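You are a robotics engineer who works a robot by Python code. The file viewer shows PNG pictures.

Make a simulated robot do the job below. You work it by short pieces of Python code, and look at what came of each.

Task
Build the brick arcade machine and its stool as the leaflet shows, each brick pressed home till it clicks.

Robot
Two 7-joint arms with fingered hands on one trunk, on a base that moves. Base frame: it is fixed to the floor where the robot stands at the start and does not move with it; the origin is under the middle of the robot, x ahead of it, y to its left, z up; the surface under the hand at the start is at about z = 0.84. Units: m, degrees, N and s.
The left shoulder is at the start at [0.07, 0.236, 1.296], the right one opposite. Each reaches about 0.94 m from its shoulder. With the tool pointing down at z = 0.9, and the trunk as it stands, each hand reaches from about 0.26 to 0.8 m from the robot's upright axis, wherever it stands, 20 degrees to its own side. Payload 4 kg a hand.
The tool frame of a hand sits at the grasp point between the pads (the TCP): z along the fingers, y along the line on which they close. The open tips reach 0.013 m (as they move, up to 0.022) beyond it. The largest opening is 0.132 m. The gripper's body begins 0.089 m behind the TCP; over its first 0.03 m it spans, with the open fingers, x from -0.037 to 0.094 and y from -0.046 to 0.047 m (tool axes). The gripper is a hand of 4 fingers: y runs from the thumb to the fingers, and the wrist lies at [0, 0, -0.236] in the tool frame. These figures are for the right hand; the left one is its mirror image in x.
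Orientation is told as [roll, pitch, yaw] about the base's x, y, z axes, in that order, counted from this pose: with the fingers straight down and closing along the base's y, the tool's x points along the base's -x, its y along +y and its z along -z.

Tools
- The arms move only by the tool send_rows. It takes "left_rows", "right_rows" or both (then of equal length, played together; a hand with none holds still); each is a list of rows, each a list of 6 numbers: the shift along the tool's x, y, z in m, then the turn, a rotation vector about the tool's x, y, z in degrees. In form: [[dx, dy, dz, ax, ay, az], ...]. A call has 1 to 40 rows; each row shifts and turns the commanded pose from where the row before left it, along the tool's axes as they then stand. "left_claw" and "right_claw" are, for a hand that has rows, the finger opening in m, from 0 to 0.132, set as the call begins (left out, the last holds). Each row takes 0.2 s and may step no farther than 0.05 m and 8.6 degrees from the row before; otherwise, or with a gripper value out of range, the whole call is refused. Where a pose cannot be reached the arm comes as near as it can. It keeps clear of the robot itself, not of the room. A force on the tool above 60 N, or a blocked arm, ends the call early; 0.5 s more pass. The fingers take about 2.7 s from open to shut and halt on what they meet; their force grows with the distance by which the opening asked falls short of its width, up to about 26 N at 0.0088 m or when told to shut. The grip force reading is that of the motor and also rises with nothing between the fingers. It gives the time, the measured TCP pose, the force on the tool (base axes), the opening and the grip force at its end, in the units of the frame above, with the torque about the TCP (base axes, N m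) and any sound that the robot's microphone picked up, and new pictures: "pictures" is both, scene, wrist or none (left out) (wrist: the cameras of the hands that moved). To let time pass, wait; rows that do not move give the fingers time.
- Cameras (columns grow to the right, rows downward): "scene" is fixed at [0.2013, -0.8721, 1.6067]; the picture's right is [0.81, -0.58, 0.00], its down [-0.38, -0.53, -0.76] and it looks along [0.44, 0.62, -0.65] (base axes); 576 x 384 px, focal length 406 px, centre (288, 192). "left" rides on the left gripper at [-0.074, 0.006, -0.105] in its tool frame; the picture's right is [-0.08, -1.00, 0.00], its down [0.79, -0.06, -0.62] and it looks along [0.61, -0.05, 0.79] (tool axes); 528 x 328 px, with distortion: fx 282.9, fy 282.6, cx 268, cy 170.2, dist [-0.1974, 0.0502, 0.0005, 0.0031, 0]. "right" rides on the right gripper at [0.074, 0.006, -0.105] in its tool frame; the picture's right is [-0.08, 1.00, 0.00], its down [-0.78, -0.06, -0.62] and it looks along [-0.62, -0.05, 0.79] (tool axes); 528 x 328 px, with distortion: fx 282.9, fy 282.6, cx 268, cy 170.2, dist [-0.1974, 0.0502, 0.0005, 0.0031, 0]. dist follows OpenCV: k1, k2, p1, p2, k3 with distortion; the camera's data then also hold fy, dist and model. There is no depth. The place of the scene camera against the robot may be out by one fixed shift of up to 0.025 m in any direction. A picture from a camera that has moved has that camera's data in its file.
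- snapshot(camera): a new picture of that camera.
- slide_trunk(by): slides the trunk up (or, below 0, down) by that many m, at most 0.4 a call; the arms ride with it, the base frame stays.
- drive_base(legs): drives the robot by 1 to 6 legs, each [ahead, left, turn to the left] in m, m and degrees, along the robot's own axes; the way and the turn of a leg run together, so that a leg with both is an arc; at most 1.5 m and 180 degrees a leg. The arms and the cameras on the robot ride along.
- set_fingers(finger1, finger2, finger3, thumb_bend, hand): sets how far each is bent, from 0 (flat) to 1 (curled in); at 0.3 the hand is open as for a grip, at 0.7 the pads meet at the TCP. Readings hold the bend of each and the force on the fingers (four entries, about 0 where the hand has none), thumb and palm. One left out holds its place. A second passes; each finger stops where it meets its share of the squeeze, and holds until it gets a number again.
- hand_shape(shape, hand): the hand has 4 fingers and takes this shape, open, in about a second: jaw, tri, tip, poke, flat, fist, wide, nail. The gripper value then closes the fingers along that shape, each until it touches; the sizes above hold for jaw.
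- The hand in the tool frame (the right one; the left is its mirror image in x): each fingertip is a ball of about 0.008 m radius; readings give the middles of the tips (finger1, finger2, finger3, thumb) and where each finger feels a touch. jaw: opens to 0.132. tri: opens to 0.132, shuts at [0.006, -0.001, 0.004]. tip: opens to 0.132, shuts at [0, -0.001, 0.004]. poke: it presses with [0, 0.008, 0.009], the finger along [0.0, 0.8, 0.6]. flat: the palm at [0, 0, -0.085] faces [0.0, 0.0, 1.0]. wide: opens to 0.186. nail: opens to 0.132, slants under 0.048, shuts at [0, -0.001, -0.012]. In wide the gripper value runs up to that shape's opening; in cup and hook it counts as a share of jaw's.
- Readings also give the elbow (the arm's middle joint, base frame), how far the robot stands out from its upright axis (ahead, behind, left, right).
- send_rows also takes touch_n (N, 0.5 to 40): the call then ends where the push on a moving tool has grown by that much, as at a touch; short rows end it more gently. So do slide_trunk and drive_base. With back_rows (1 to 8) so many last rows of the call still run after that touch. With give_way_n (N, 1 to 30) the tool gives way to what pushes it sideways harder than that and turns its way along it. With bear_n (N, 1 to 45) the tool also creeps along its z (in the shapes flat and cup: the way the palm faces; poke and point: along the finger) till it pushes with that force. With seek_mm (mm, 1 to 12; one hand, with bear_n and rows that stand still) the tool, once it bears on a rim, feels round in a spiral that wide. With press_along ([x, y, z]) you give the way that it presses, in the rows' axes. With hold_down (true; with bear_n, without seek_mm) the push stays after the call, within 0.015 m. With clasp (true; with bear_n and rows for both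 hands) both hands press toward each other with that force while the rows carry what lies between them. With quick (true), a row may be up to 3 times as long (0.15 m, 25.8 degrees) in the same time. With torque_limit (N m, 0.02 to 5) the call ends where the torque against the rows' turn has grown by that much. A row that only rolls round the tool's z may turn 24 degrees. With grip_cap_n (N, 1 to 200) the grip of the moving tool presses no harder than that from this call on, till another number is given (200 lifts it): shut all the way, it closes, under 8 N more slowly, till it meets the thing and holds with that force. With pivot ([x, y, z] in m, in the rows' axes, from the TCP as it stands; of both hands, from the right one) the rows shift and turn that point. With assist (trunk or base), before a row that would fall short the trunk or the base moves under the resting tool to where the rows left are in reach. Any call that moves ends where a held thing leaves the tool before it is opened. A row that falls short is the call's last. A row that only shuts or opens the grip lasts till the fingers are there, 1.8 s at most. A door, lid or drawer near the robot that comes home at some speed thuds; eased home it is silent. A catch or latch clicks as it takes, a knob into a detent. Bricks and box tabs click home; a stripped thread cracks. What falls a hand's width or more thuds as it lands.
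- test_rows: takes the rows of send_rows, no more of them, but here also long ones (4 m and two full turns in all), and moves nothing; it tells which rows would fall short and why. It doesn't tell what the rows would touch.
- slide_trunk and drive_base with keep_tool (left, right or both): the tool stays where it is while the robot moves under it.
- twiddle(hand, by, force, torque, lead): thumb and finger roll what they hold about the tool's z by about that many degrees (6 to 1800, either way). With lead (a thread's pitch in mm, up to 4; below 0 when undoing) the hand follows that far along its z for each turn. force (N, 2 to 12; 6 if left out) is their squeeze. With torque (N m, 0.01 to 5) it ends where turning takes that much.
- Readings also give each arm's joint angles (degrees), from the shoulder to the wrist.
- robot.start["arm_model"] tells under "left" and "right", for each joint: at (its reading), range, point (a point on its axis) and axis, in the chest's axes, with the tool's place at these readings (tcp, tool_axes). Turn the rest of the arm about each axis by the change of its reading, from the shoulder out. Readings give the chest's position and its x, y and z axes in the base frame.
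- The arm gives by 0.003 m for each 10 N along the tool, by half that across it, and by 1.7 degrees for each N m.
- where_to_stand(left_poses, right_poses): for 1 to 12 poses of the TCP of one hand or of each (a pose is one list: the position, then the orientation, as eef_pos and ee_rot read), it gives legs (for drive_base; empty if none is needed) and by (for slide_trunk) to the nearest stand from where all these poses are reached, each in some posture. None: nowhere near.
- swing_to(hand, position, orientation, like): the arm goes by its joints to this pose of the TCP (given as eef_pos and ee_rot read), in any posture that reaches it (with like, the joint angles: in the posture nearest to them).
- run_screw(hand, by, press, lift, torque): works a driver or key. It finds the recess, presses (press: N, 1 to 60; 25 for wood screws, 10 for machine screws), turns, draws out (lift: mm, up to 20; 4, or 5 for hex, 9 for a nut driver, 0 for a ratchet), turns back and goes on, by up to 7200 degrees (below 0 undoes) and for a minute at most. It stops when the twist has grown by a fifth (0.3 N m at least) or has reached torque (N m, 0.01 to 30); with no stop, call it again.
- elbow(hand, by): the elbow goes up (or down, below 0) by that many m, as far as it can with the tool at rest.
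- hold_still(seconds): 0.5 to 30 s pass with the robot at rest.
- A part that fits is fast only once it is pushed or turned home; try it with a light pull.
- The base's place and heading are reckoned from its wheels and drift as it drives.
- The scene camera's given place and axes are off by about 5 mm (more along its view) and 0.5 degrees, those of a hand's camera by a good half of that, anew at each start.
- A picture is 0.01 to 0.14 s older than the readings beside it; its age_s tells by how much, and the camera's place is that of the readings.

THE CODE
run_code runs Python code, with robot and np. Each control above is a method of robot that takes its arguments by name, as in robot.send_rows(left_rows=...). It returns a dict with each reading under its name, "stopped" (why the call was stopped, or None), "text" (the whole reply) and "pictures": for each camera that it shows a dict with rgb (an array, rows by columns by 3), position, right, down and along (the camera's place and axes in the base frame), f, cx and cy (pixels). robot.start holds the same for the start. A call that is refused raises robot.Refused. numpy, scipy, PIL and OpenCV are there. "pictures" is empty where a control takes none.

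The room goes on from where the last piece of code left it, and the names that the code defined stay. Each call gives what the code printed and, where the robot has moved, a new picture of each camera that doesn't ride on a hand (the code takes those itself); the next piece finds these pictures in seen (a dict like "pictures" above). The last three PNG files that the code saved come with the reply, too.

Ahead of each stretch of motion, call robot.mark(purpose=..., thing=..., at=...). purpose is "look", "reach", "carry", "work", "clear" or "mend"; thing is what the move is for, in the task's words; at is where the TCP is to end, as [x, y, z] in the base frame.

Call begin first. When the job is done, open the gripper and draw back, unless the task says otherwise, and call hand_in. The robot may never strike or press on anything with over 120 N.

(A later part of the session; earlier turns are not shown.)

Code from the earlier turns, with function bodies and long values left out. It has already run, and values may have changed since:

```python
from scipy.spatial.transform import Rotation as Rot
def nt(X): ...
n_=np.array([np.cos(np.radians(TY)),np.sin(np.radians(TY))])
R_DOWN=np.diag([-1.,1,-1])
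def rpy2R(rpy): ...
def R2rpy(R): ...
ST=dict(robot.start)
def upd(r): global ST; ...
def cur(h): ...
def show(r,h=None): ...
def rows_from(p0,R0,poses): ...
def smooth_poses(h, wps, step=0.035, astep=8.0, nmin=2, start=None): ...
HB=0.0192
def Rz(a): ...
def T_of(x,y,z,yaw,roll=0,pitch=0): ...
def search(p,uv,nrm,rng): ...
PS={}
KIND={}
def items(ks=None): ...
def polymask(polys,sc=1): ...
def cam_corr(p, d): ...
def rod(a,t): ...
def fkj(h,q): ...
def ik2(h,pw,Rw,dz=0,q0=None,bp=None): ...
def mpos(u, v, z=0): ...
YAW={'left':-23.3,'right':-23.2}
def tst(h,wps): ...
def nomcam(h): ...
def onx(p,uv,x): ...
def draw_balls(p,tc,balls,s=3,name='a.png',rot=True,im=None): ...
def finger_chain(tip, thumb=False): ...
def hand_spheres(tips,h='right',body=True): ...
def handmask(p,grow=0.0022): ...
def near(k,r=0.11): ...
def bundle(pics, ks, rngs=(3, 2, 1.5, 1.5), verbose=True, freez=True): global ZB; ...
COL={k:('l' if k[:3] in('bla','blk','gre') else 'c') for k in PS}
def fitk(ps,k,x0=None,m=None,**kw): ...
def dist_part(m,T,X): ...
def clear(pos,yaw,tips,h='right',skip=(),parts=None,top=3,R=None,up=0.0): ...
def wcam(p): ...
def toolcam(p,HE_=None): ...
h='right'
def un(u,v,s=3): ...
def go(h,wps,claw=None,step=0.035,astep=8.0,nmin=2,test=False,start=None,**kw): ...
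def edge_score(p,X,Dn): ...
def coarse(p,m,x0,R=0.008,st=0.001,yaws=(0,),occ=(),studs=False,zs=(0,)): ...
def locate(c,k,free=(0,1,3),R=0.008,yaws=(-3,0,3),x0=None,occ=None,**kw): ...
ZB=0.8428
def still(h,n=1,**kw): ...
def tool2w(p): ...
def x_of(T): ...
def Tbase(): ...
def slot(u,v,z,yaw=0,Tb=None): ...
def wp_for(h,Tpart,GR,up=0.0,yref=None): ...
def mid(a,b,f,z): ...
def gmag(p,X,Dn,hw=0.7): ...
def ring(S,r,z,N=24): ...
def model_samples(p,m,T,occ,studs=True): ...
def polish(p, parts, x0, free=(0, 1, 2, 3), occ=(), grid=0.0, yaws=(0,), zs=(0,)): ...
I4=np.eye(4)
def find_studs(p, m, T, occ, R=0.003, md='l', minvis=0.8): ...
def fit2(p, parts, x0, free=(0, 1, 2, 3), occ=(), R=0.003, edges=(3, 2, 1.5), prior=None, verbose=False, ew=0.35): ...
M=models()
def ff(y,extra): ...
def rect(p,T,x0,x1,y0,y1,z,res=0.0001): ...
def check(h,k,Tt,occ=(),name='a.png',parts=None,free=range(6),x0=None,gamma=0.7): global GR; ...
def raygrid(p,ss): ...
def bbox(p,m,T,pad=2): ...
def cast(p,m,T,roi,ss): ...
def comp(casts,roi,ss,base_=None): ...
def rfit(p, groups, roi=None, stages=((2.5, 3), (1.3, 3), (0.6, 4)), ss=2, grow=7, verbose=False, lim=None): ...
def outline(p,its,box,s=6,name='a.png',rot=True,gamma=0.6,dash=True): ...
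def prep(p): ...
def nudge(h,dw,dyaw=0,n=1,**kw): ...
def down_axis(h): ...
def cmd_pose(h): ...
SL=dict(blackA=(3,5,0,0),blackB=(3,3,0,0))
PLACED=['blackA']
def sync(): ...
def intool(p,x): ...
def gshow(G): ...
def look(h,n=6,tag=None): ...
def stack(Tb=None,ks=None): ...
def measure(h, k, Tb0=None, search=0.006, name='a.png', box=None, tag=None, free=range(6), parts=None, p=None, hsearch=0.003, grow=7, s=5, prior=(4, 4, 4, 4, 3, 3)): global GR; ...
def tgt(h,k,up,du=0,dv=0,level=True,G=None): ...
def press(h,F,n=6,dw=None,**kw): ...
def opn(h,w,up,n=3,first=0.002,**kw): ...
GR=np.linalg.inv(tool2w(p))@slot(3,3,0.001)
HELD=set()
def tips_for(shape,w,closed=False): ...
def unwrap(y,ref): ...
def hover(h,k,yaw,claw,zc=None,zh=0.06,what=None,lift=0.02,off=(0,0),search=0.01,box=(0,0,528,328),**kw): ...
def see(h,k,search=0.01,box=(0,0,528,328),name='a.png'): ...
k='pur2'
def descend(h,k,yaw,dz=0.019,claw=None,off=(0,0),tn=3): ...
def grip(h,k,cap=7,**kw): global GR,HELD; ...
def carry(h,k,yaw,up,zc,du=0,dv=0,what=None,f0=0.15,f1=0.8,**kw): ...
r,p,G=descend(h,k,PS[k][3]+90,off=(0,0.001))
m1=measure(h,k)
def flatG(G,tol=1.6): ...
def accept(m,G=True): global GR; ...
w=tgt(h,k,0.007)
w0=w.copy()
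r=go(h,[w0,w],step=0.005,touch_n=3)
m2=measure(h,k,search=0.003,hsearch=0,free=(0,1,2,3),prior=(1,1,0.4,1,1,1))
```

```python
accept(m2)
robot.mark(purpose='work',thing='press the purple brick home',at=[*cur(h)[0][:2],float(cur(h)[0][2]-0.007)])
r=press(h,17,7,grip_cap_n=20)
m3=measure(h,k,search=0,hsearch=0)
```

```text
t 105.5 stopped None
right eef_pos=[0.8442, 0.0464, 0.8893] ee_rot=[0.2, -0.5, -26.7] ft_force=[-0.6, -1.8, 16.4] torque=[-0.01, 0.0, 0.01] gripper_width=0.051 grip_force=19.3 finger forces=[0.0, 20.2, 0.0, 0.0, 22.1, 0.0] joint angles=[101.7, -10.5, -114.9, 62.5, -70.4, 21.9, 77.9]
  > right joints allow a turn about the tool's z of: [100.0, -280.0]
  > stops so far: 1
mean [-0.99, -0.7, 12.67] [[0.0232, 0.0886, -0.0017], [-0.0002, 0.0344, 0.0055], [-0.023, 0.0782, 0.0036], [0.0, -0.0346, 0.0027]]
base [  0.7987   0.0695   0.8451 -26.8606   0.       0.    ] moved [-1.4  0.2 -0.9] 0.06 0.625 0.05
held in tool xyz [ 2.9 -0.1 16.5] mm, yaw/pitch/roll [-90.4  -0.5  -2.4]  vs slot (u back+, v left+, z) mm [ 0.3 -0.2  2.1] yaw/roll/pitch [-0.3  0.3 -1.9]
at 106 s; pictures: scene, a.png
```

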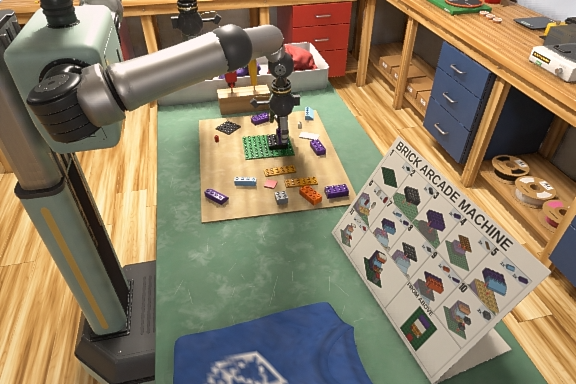

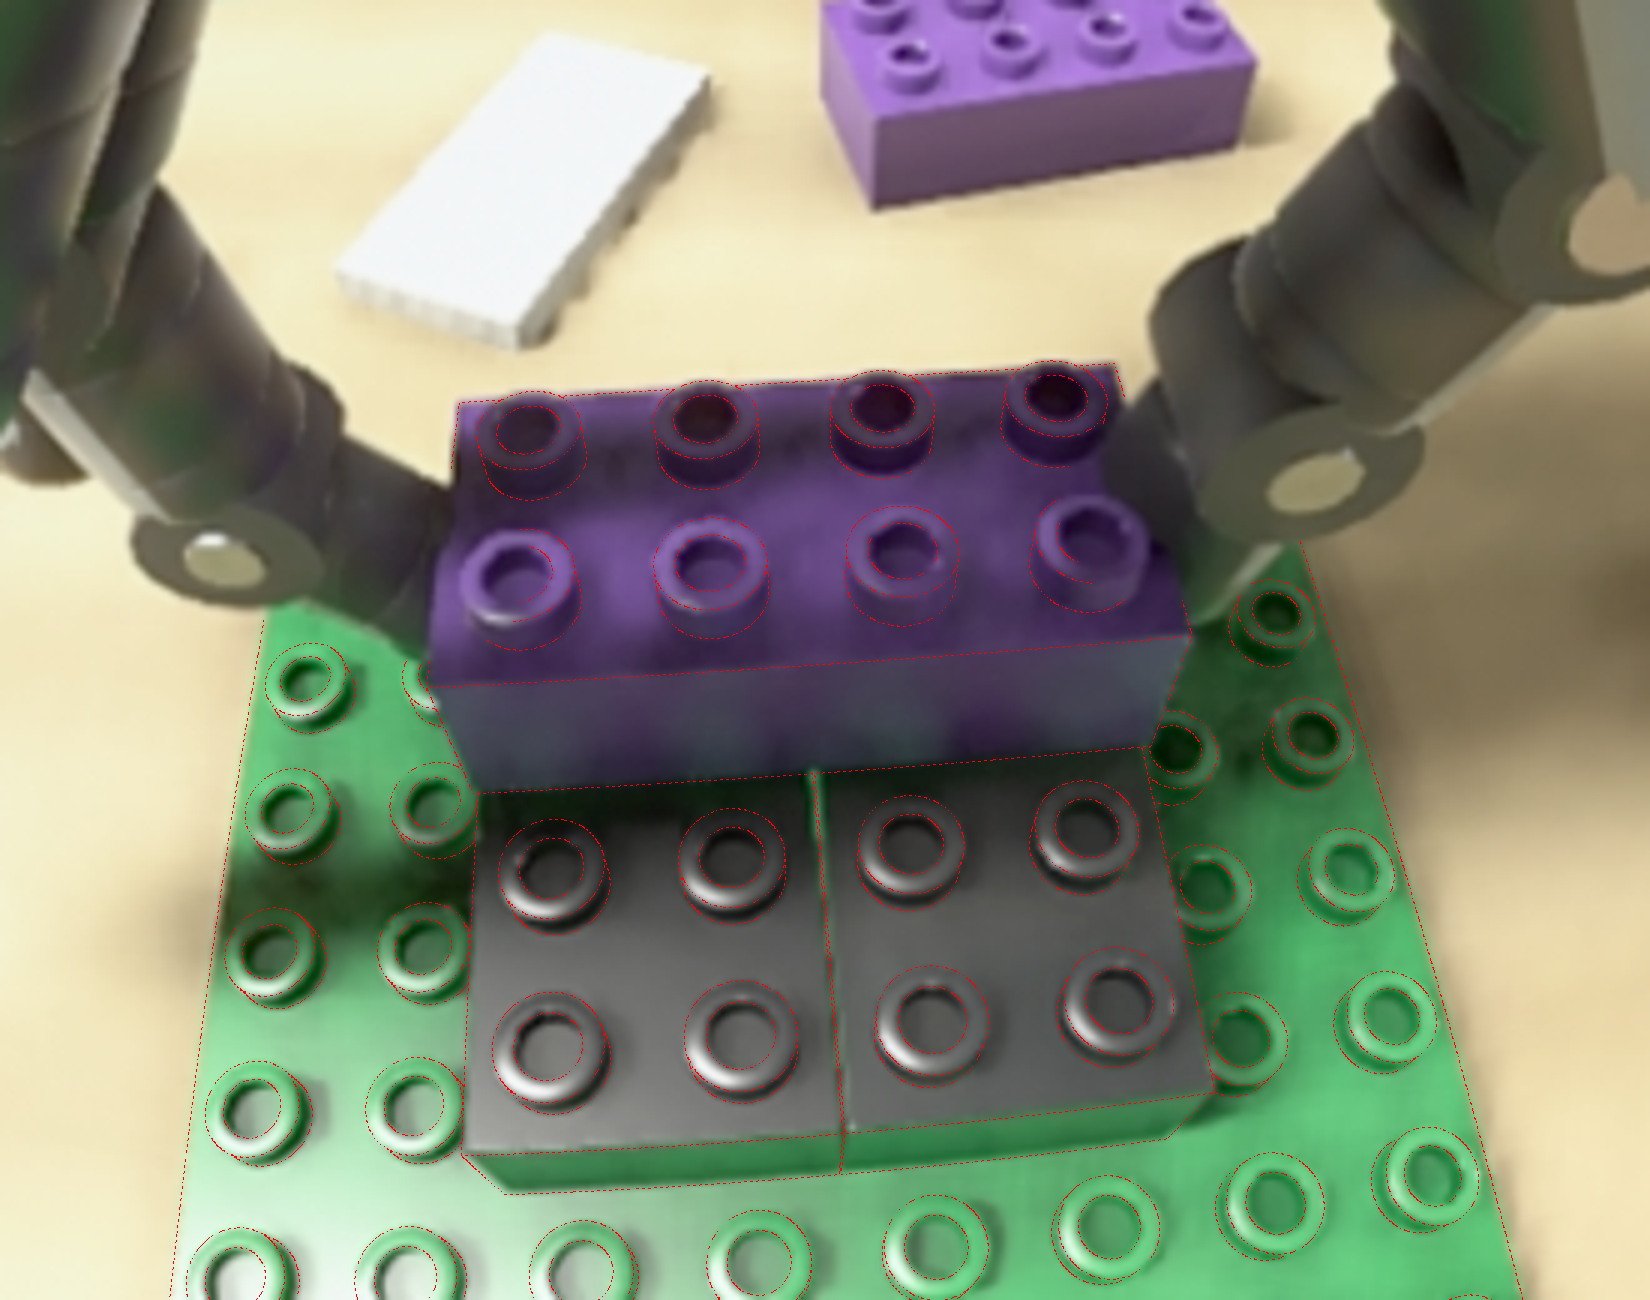

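```python
accept(m3)
r=press(h,24,5,grip_cap_n=26)
m4=measure(h,k,search=0,hsearch=0)
```

```text
t 106.8 stopped None
right eef_pos=[0.8453, 0.0475, 0.8858] ee_rot=[0.2, -0.6, -26.6] ft_force=[-3.3, -0.5, 21.3] torque=[-0.09, 0.03, 0.02] gripper_width=0.0511 grip_force=25.8 finger forces=[0.1, 27.4, 0.1, 0.0, 29.4, 0.0] joint angles=[101.2, -10.7, -115.1, 62.1, -70.2, 21.7, 77.7]
  > right joints allow a turn about the tool's z of: [100.0, -280.0]
  > heard: click
  > stops so far: 1
mean [-1.58, -1.53, 18.83] [[0.0232, 0.0886, -0.0017], [-0.0001, 0.0324, 0.0048], [-0.023, 0.0782, 0.0036], [-0.0001, -0.034, 0.0027]]
base [  0.7999   0.0705   0.8449 -26.7395   0.       0.    ] moved [ 1.2  1.  -0.1] 0.12 0.622 0.08
held in tool xyz [ 3.  -0.1 15.8] mm, yaw/pitch/roll [-90.5  -0.7  -1.7]  vs slot (u back+, v left+, z) mm [ 0.1 -0.2 -0.6] yaw/roll/pitch [-0.4  0.5 -1.1]
at 107 s; pictures: scene, a.png
```

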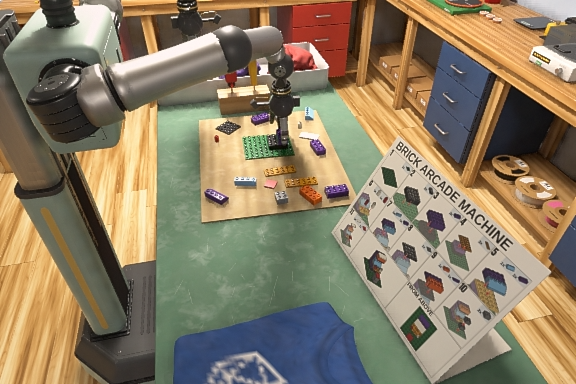

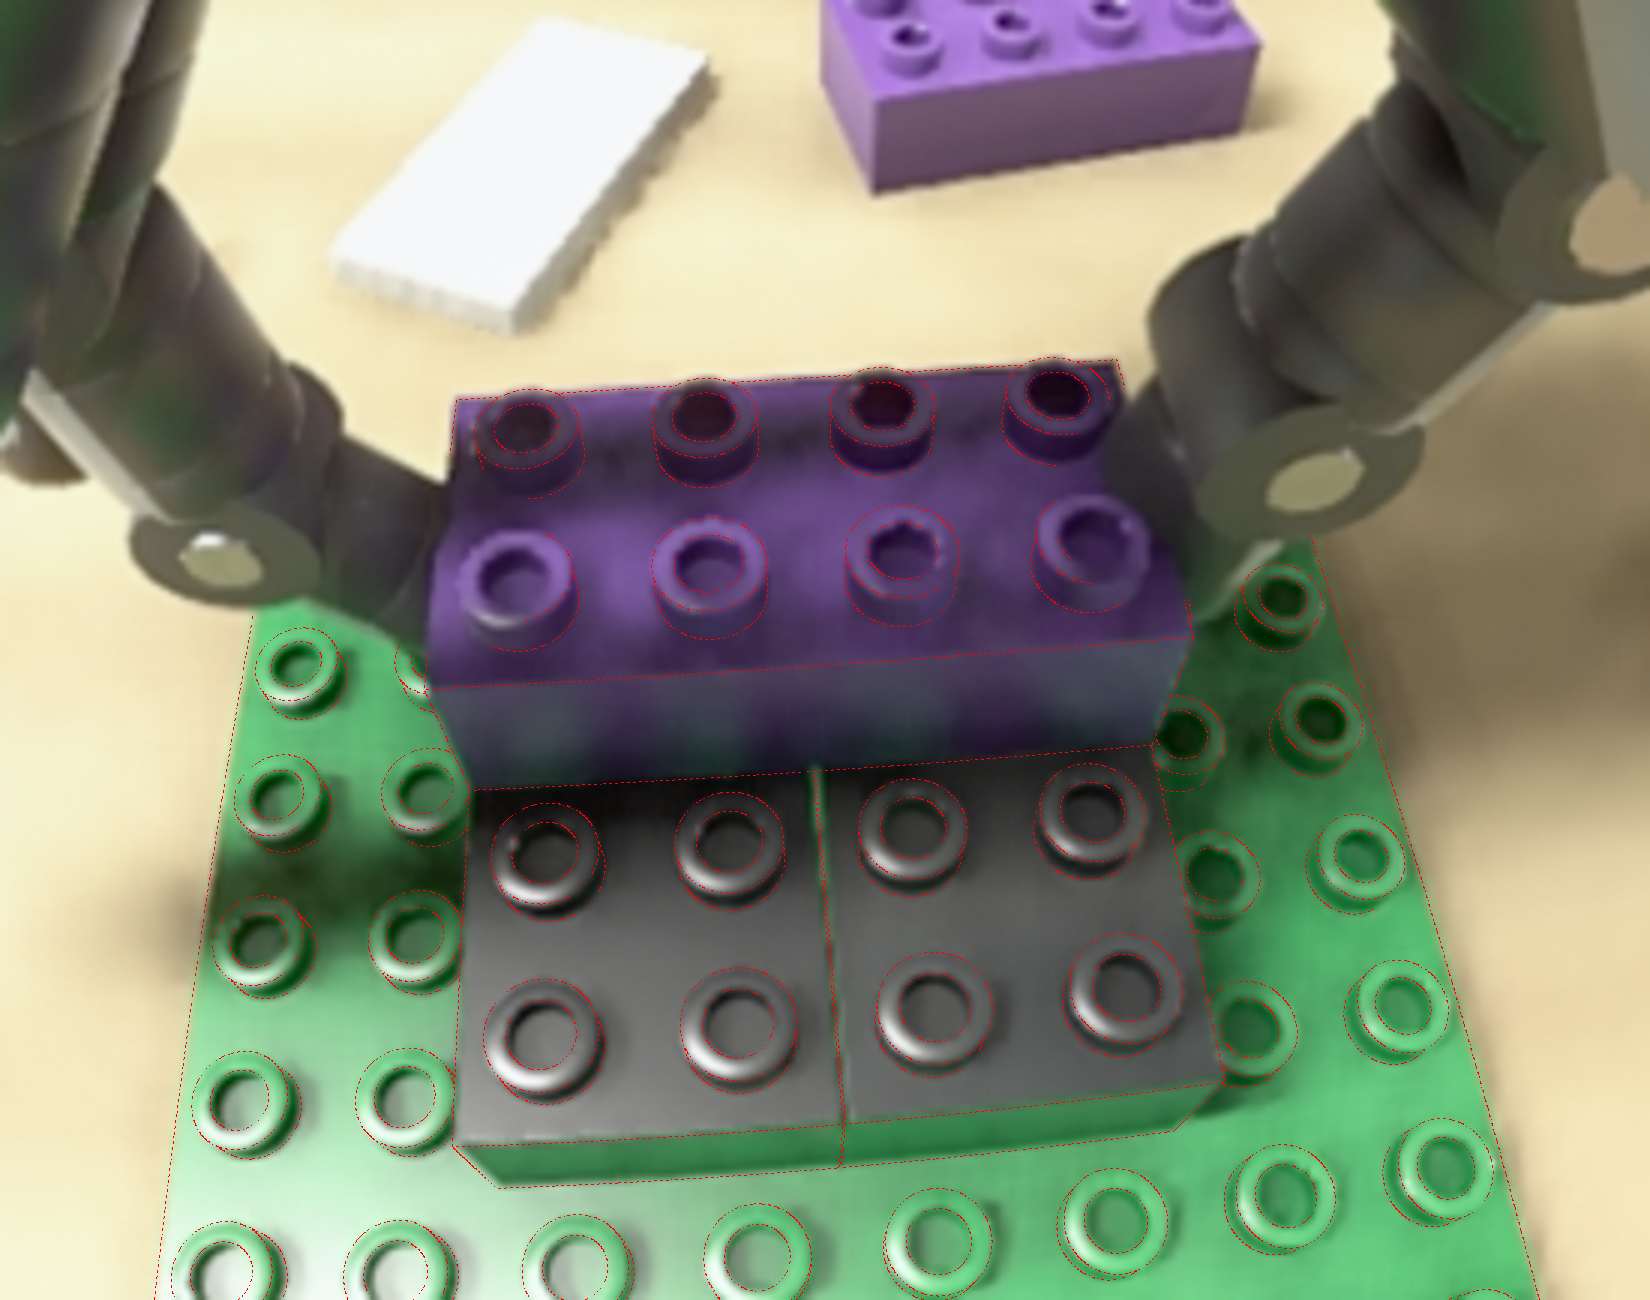

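```python
def done(k,m=None):
    global HELD
    if m is not None: PS['base']=m['xb']
    PLACED.append(k); HELD=set(); sync()
def go_pre(h,pre,wps,claw=None,step=0.035,astep=8.0,**kw):
    # pre: world shifts sent first (unloading, waiting for the fingers), from the commanded pose
    p0,R0,_=cmd_pose(h); poses=[];p=p0.copy()
    for d in pre: p=p+np.array(d); poses.append((p.copy(),R0))
    _,_,ps,Q=smooth_poses(h,wps,step,astep,2,(p,R0)); rows=rows_from(p0,R0,poses+ps); assert len(rows)<=40,len(rows)
    a={h+'_rows':rows}
    if claw is not None: a[h+'_claw']=claw
    r=upd(robot.send_rows(**a,**kw)); e=ST[h+'_ee_rot'][2]; YAW[h]=unwrap(e,Q[-1,3]); return r
def hover(h,k,yaw,claw,zc=None,zh=0.06,what=None,lift=0.03,off=(0,0),search=0.01,box=(0,0,528,328),wait=2,**kw):
    P=PS[k]; a=np.r_[cur(h)[0],YAW[h],0,0]; w=np.array([P[0]+off[0],P[1]+off[1],ZB+zh,yaw,0,0]); zc=max(a[2]+lift+0.005,w[2]+0.01) if zc is None else zc
    robot.mark(purpose='reach',thing=what or k,at=[float(P[0]),float(P[1]),ZB+0.019])
    un=max(0,a[2]-cmd_pose(h)[0][2]-0.001)
    r=go_pre(h,[[0,0,un]]+[[0,0,0]]*(wait-1) if wait else [],[mid(a,w,0.0,a[2]+lift),mid(a,w,0.3,zc),mid(a,w,0.75,max(w[2]+0.012,zc-0.02)),w],claw=claw,**kw); show(r,h)
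    return see(h,k,search,box)
done(k,m4)
k='pur1'; PS[k][:2]+=[-0.004,0.001]
p=hover(h,k,PS[k][3]-90,0.074,what='purple 2x4 brick',grip_cap_n=7)
c=wcam(p)
for j in ['orange','yel2','grey1']:
    try: x,e,n=locate(c,j,R=0.008); print(j,np.round((x-PS[j])[:2]*1000,1),round((x-PS[j])[3],1),round(e,2),n); PS[j]=x if n>80 else PS[j]
    except Exception as ex: print(j,ex)
P=PS[k]
for dz in (0.019,0.021):
  for o in (0,0.002): print(dz,o,clear(np.r_[P[:2]+o*n_,P[2]+dz],P[3]-90,p['tips'],up=0.02))
```

```text
t 110.2 stopped None
right eef_pos=[0.8256, -0.2486, 0.902] ee_rot=[0.1, 0.2, -113.1] ft_force=[-0.6, -0.1, 0.2] torque=[0.01, 0.03, 0.01] gripper_width=0.0745 grip_force=0.0 finger forces=[0.0, 0.0, 0.1, 0.0, 0.0, 0.1] joint angles=[101.6, 17.0, -118.4, 59.4, -73.4, 22.1, 132.7]
  > right joints allow a turn about the tool's z of: [40.0, -320.0]
  > stops so far: 1
pur1 edge [  0.8239  -0.2466   0.8428 -23.7585] render [  0.8247  -0.2453   0.8456 -23.6802] moved [-1.5  2.2  2.8] 0.463 0.09
    in tool xyz [ 2.4 -2.2 56.4] mm, yaw/pitch/roll [89.4  0.1 -0.2]
orange [-6.6  2.5] -0.4 0.16 148
yel2 [-4.   3.2] -0.6 0.18 124
grey1 [-6.9  2.9] -0.6 0.11 114
0.019 0 [(np.float64(3.4), 'orange', 3, 2), (np.float64(5.9), 'pur1', 3, 2), (np.float64(43.7), 'yel2', 3, 2)]
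0.019 0.002 [(np.float64(3.9), 'pur1', 3, 2), (np.float64(5.0), 'orange', 3, 2), (np.float64(43.6), 'yel2', 3, 2)]
0.021 0 [(np.float64(4.4), 'orange', 3, 2), (np.float64(5.9), 'pur1', 3, 2), (np.float64(44.3), 'yel2', 3, 2)]
0.021 0.002 [(np.float64(3.9), 'pur1', 3, 2), (np.float64(6.0), 'orange', 3, 2), (np.float64(44.1), 'yel2', 3, 2)]
at 110 s; pictures: scene, a.png
```

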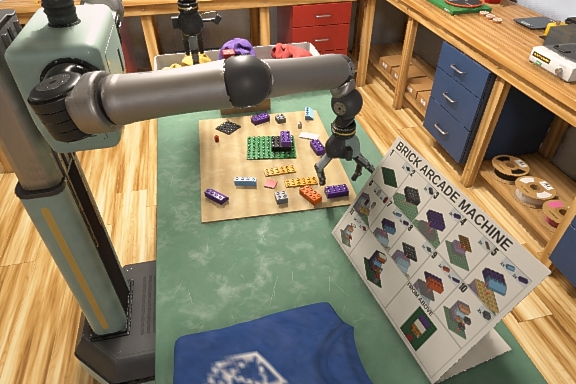

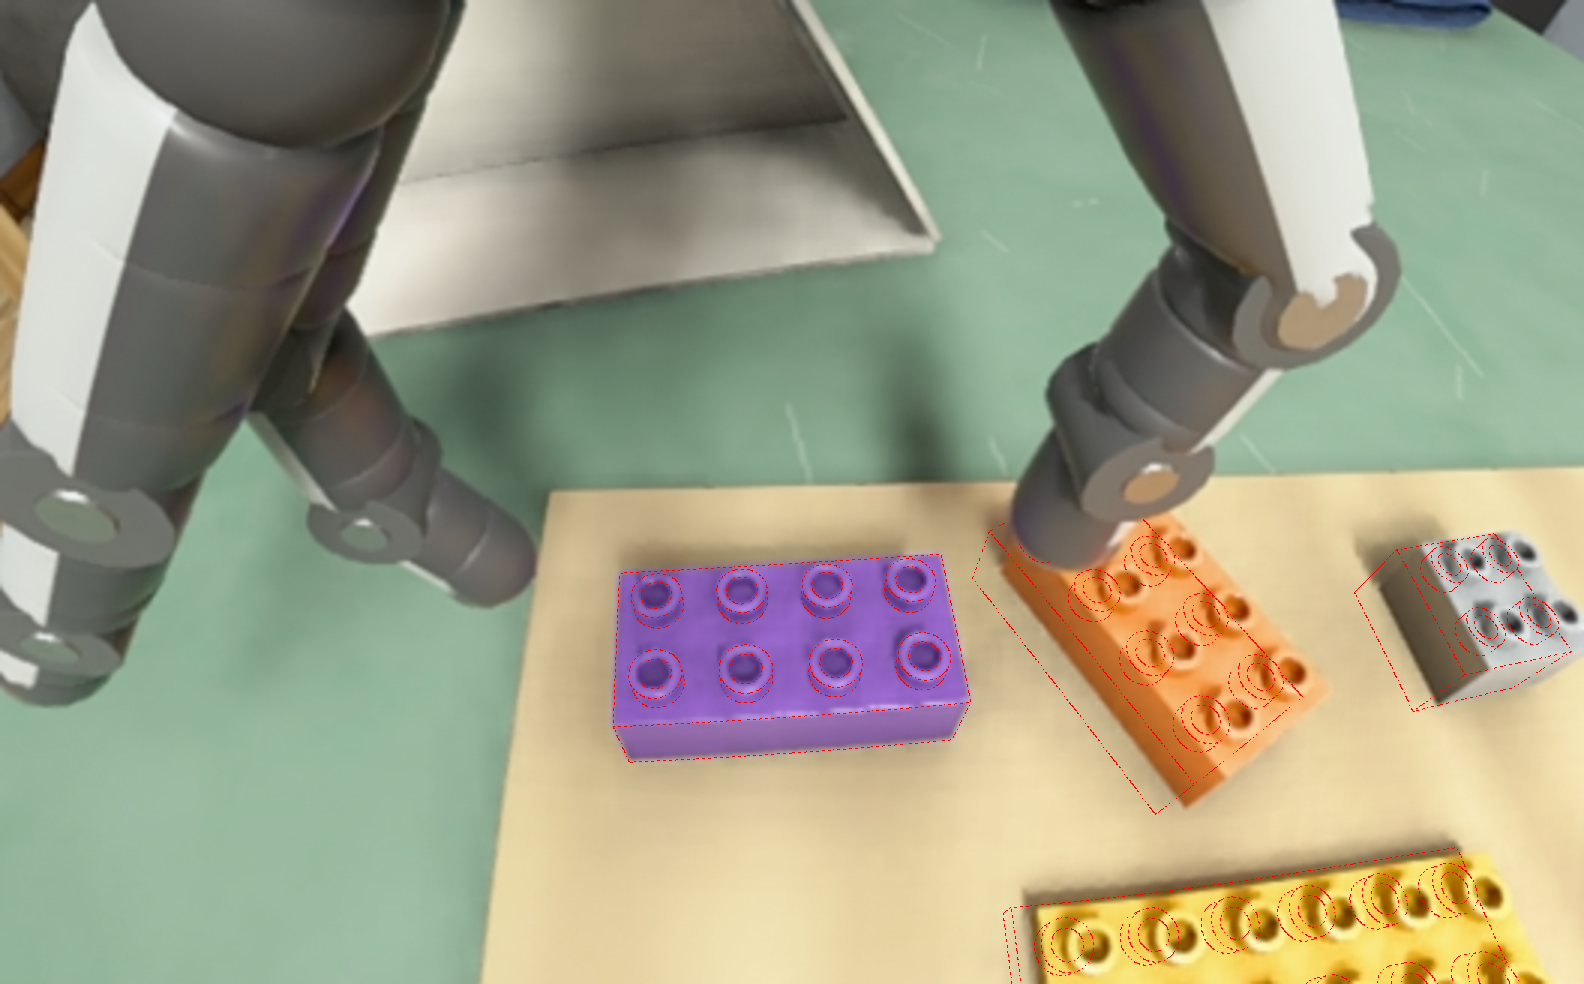

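```python
PS[k][:3]=[0.8243,-0.2459,0.8446]
r,p,G=descend(h,k,PS[k][3]-90,dz=0.0195,off=(0,0.0015))
assert not r['stopped'] and abs(G[0,3])<0.003 and abs(G[1,3]+0.001)<0.0035
r=grip(h,k); assert r[h+'_gripper_width']>0.045
r=carry(h,k,-27,0.028,0.94,du=-0.002,what='purple 2x4 brick')
m1=measure(h,k)
```

```text
t 112.1 stopped None
right eef_pos=[0.8261, -0.2464, 0.8644] ee_rot=[0.0, -0.5, -113.5] ft_force=[0.2, 0.0, -0.7] torque=[-0.01, 0.02, 0.0] gripper_width=0.0745 grip_force=0.1 finger forces=[0.0, 0.0, 0.1, 0.0, 0.1, 0.0] joint angles=[97.9, 16.0, -118.5, 57.7, -71.3, 19.9, 133.3]
  > right joints allow a turn about the tool's z of: [40.0, -320.0]
  > stops so far: 1
pur1 edge [  0.8251  -0.2452   0.8446 -23.773 ] render [  0.825   -0.2453   0.8444 -23.6912] moved [ 0.7  0.6 -0.2] 0.489 0.02
    in tool xyz [ 0.8 -1.4 20. ] mm, yaw/pitch/roll [89.8  0.   0.5]
t 113.6 stopped None
right eef_pos=[0.8259, -0.2463, 0.8645] ee_rot=[0.0, -0.5, -113.5] ft_force=[-0.2, -0.1, -0.2] torque=[0.0, 0.0, 0.03] gripper_width=0.059 grip_force=6.7 finger forces=[0.1, 6.4, 0.0, 0.1, 6.4, 0.1] joint angles=[97.9, 16.0, -118.5, 57.8, -71.4, 19.8, 133.4]
  > right joints allow a turn about the tool's z of: [40.0, -320.0]
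  > stops so far: 1
[[0.0236, 0.0911, -0.0028], [-0.0005, 0.0371, 0.0051], [-0.0228, 0.0943, -0.004], [-0.0003, -0.0401, 0.0028]]
gripped in tool xyz [ 0.7 -1.  20. ] mm, yaw/pitch/roll [89.8  0.   0.5] 0.484
to [  0.8133   0.0649   0.9186 -26.5048   0.       0.    ]
t 117.1 stopped None
right eef_pos=[0.8152, 0.0651, 0.9244] ee_rot=[0.2, 0.6, -26.8] ft_force=[0.3, 0.0, 0.2] torque=[0.0, 0.02, -0.01] gripper_width=0.0717 grip_force=7.0 finger forces=[0.1, 6.6, 0.0, 0.0, 6.6, 0.0] joint angles=[110.8, -9.3, -118.4, 75.2, -63.5, 28.1, 89.5]
  > right joints allow a turn about the tool's z of: [90.0, -130.0]
  > stops so far: 1
[[0.0232, 0.0786, 0.0032], [-0.0005, 0.0371, 0.0051], [-0.023, 0.0776, 0.0042], [-0.0006, -0.039, 0.002]]
base [  0.7907   0.0647   0.8459 -33.0319   0.       0.    ] moved [-9.2 -5.8  1. ] -6.29 0.674 0.03
held in tool xyz [ 0.7 -1.  19.2] mm, yaw/pitch/roll [89.4  1.1 -0. ]  vs slot (u back+, v left+, z) mm [ 3.6 12.7 33.6] yaw/roll/pitch [ 5.6 -0.9  0.6]
at 117 s; pictures: scene, b.png, a.png
```

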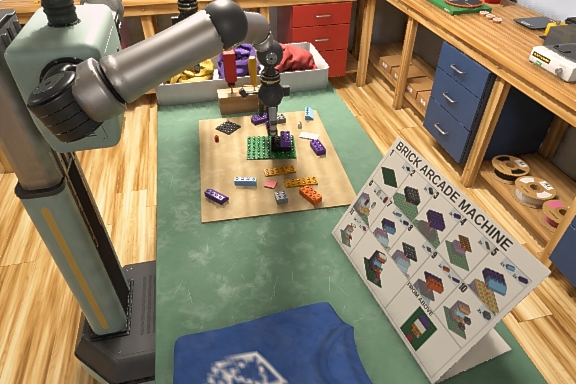

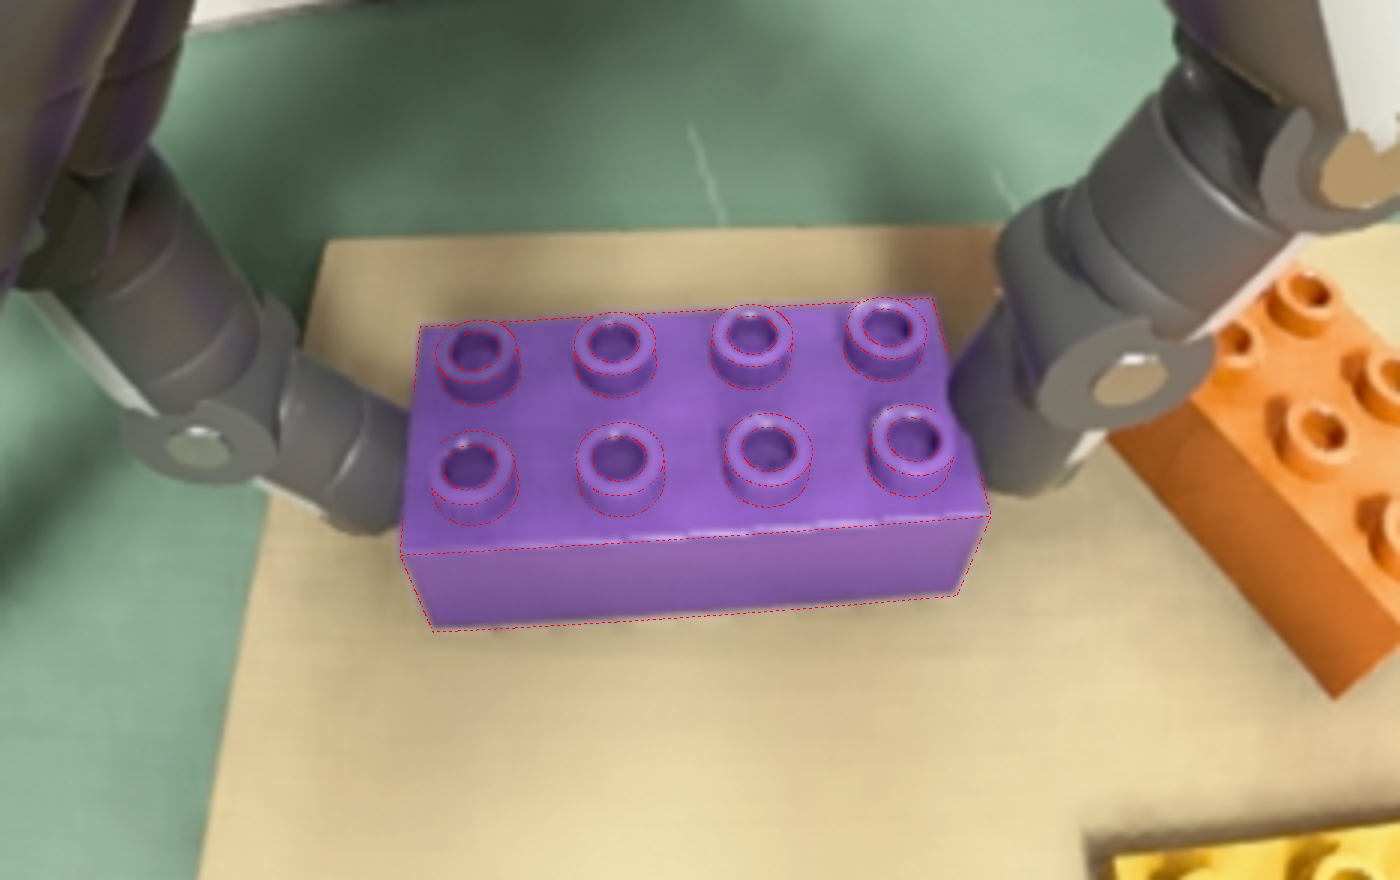

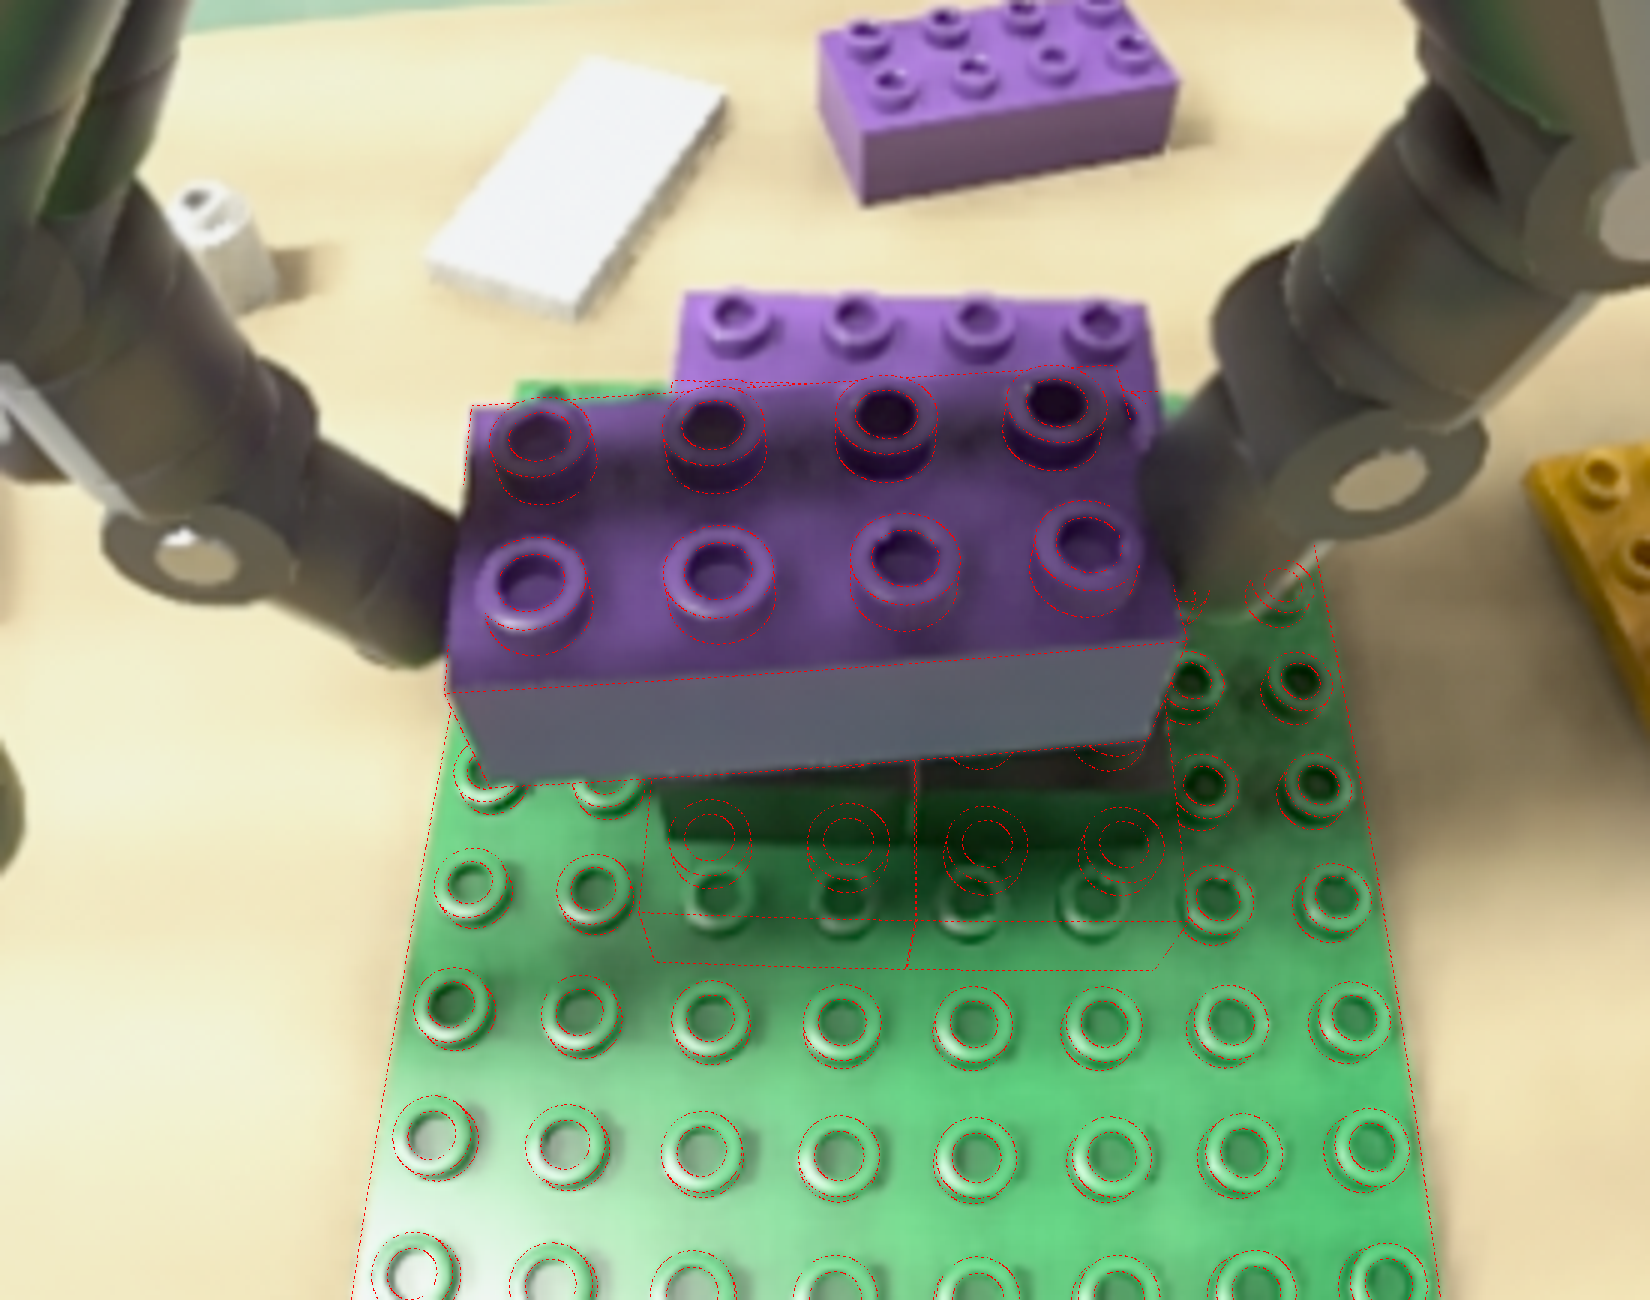

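```python
x0=m1['xb'].copy(); x0[:3]+=Rz(x0[3])@[0.016,0,0]
r=upd(robot.hold_still(seconds=0.5)); show(r,h); print(r['right_fingertips'],r['right_elbow']); p_,R_,e=cmd_pose(h); print(p_,R2rpy(R_))
m1=measure(h,k,Tb0=x0,search=0.003,hsearch=0); print(nt(m1['xb'][:3]))
```

```text
t 117.6 stopped None
right eef_pos=[0.8153, 0.0656, 0.9245] ee_rot=[0.2, 0.6, -26.8] ft_force=[-0.6, -0.5, -0.1] torque=[0.01, 0.01, -0.02] gripper_width=0.0717 grip_force=7.3 finger forces=[0.0, 6.5, 0.1, 0.0, 6.5, 0.1] joint angles=[110.8, -9.3, -118.3, 75.2, -63.5, 28.0, 89.6]
  > stops so far: 1
[[0.0232, 0.0786, 0.0032], [-0.0005, 0.0371, 0.0051], [-0.023, 0.0776, 0.0042], [-0.0006, -0.039, 0.002]] [0.5866, -0.1055, 1.3259]
[0.8142 0.0652 0.9211] [  0.3598   0.1856 -26.6678]
base [  0.8041   0.0558   0.8457 -32.9715   0.       0.    ] moved [  4.2 -14.7   0.8] -6.23 0.598 0.04
held in tool xyz [ 0.7 -1.1 19.4] mm, yaw/pitch/roll [89.2  1.5  0.2]  vs slot (u back+, v left+, z) mm [-12.7  13.1  33.8] yaw/roll/pitch [ 5.4 -1.3  0.8]
[[0.725 0.353 0.846]]
at 118 s; pictures: scene, a.png
```

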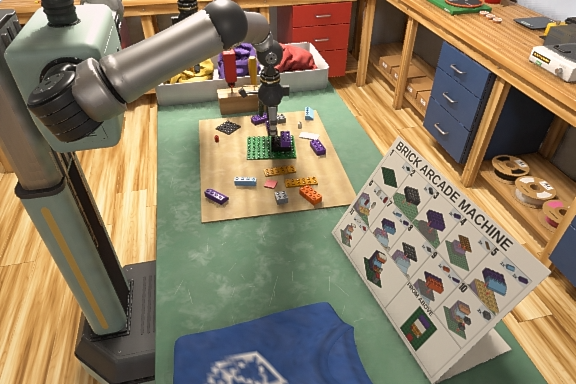

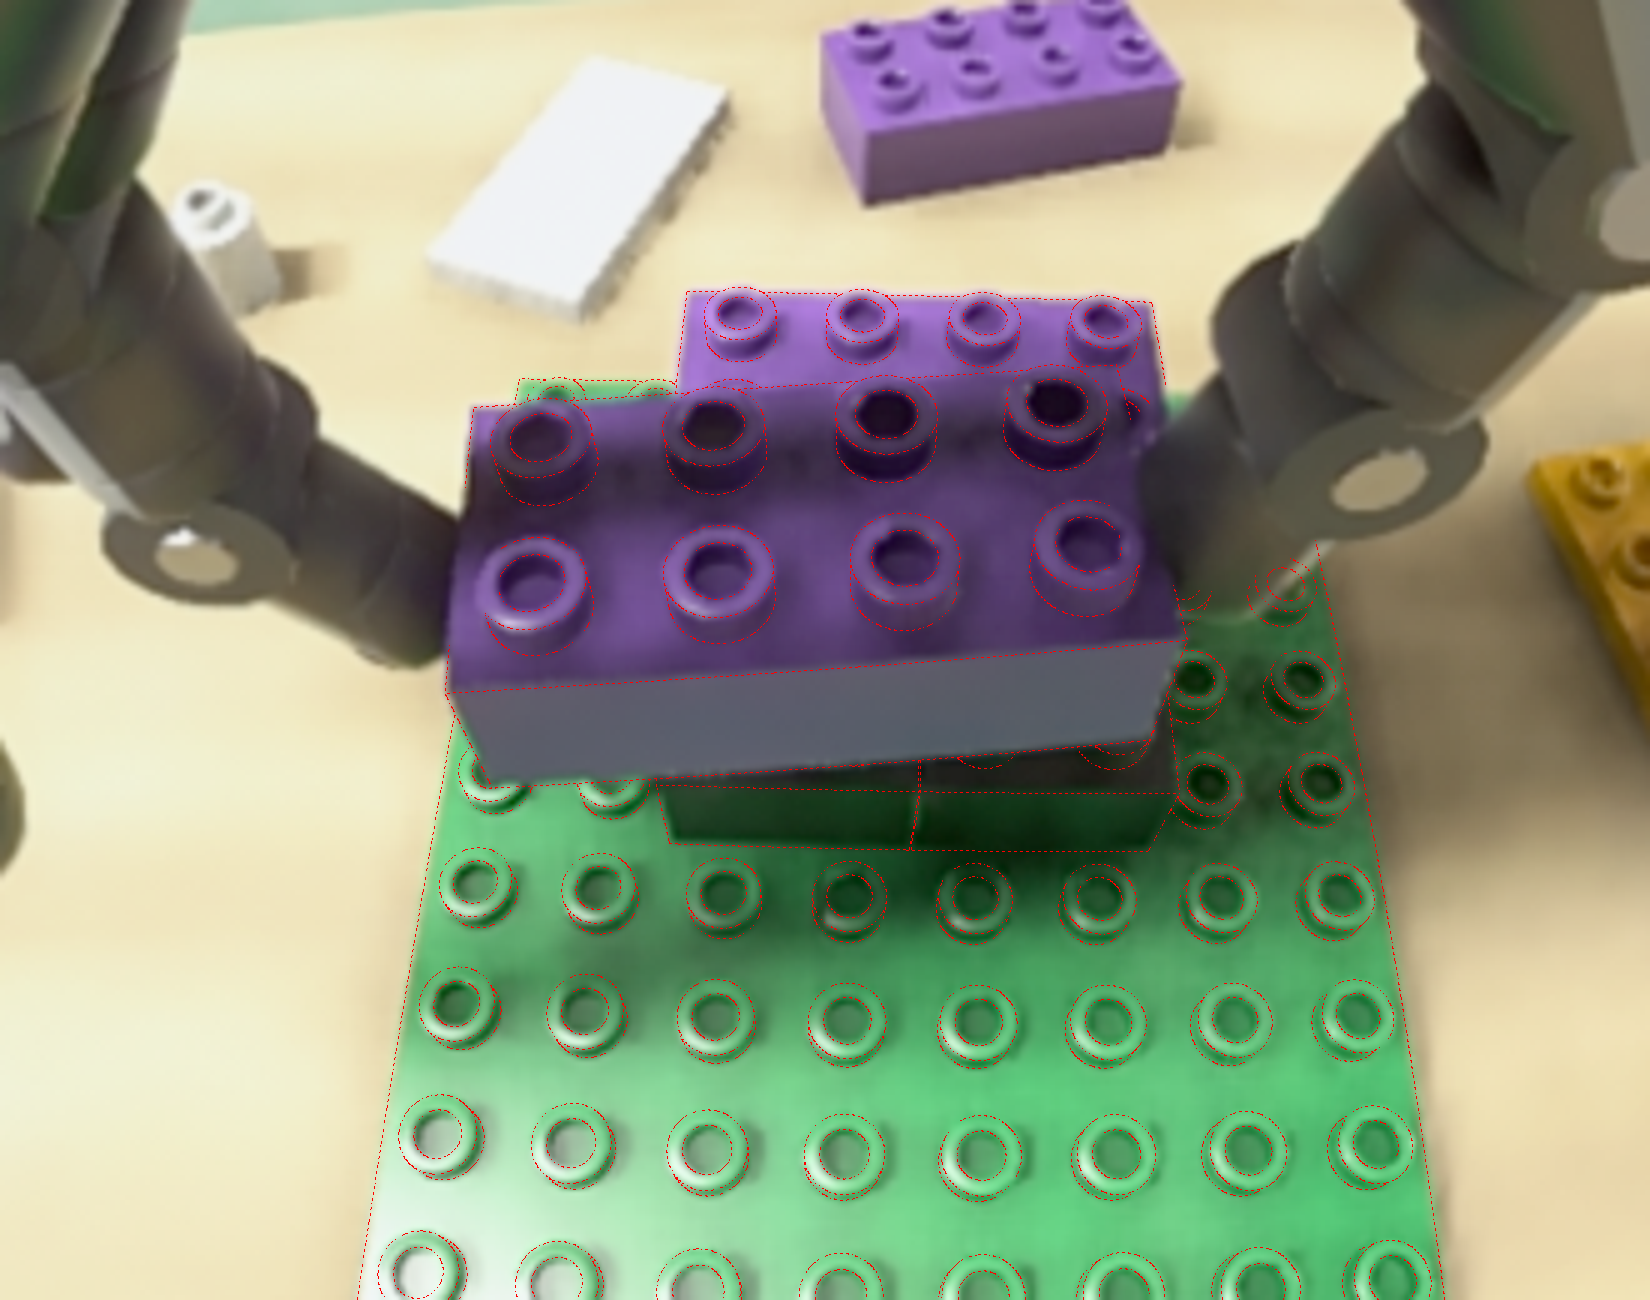

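```python
accept(m1); GR[:3,3]=[0.0006,-0.001,0.0196]
w0=tgt(h,k,0.027,-0.0025); w1=tgt(h,k,0.018,-0.002); w2=tgt(h,k,0.0075,-0.001); print(w2)
r=go(h,[w0,w1,w2],step=0.008,touch_n=3); show(r,h)
m2=measure(h,k,search=0.003,hsearch=0,free=(0,1,2,3),prior=(1,1,0.4,1,1,1))
```

```text
[  0.8177   0.0482   0.8984 -32.2075   0.       0.    ]
t 120.2 stopped None
right eef_pos=[0.8146, 0.0479, 0.896] ee_rot=[0.0, -0.3, -31.9] ft_force=[-0.8, 0.6, -0.5] torque=[0.02, -0.03, -0.03] gripper_width=0.0717 grip_force=7.0 finger forces=[0.0, 6.5, 0.1, 0.0, 6.5, 0.1] joint angles=[107.5, -7.6, -119.2, 75.5, -63.1, 24.0, 93.0]
  > right joints allow a turn about the tool's z of: [90.0, -290.0]
  > stops so far: 1
base [  0.8026   0.0564   0.8449 -33.0699   0.       0.    ] moved [-1.5  0.6 -0.8] -0.1 0.594 0.03
held in tool xyz [ 0.4 -0.5 19.5] mm, yaw/pitch/roll [90. -0.  0.]  vs slot (u back+, v left+, z) mm [-1.6 -1.1  5.9] yaw/roll/pitch [ 1.2  0.  -0.3]
at 120 s; pictures: scene, a.png
```

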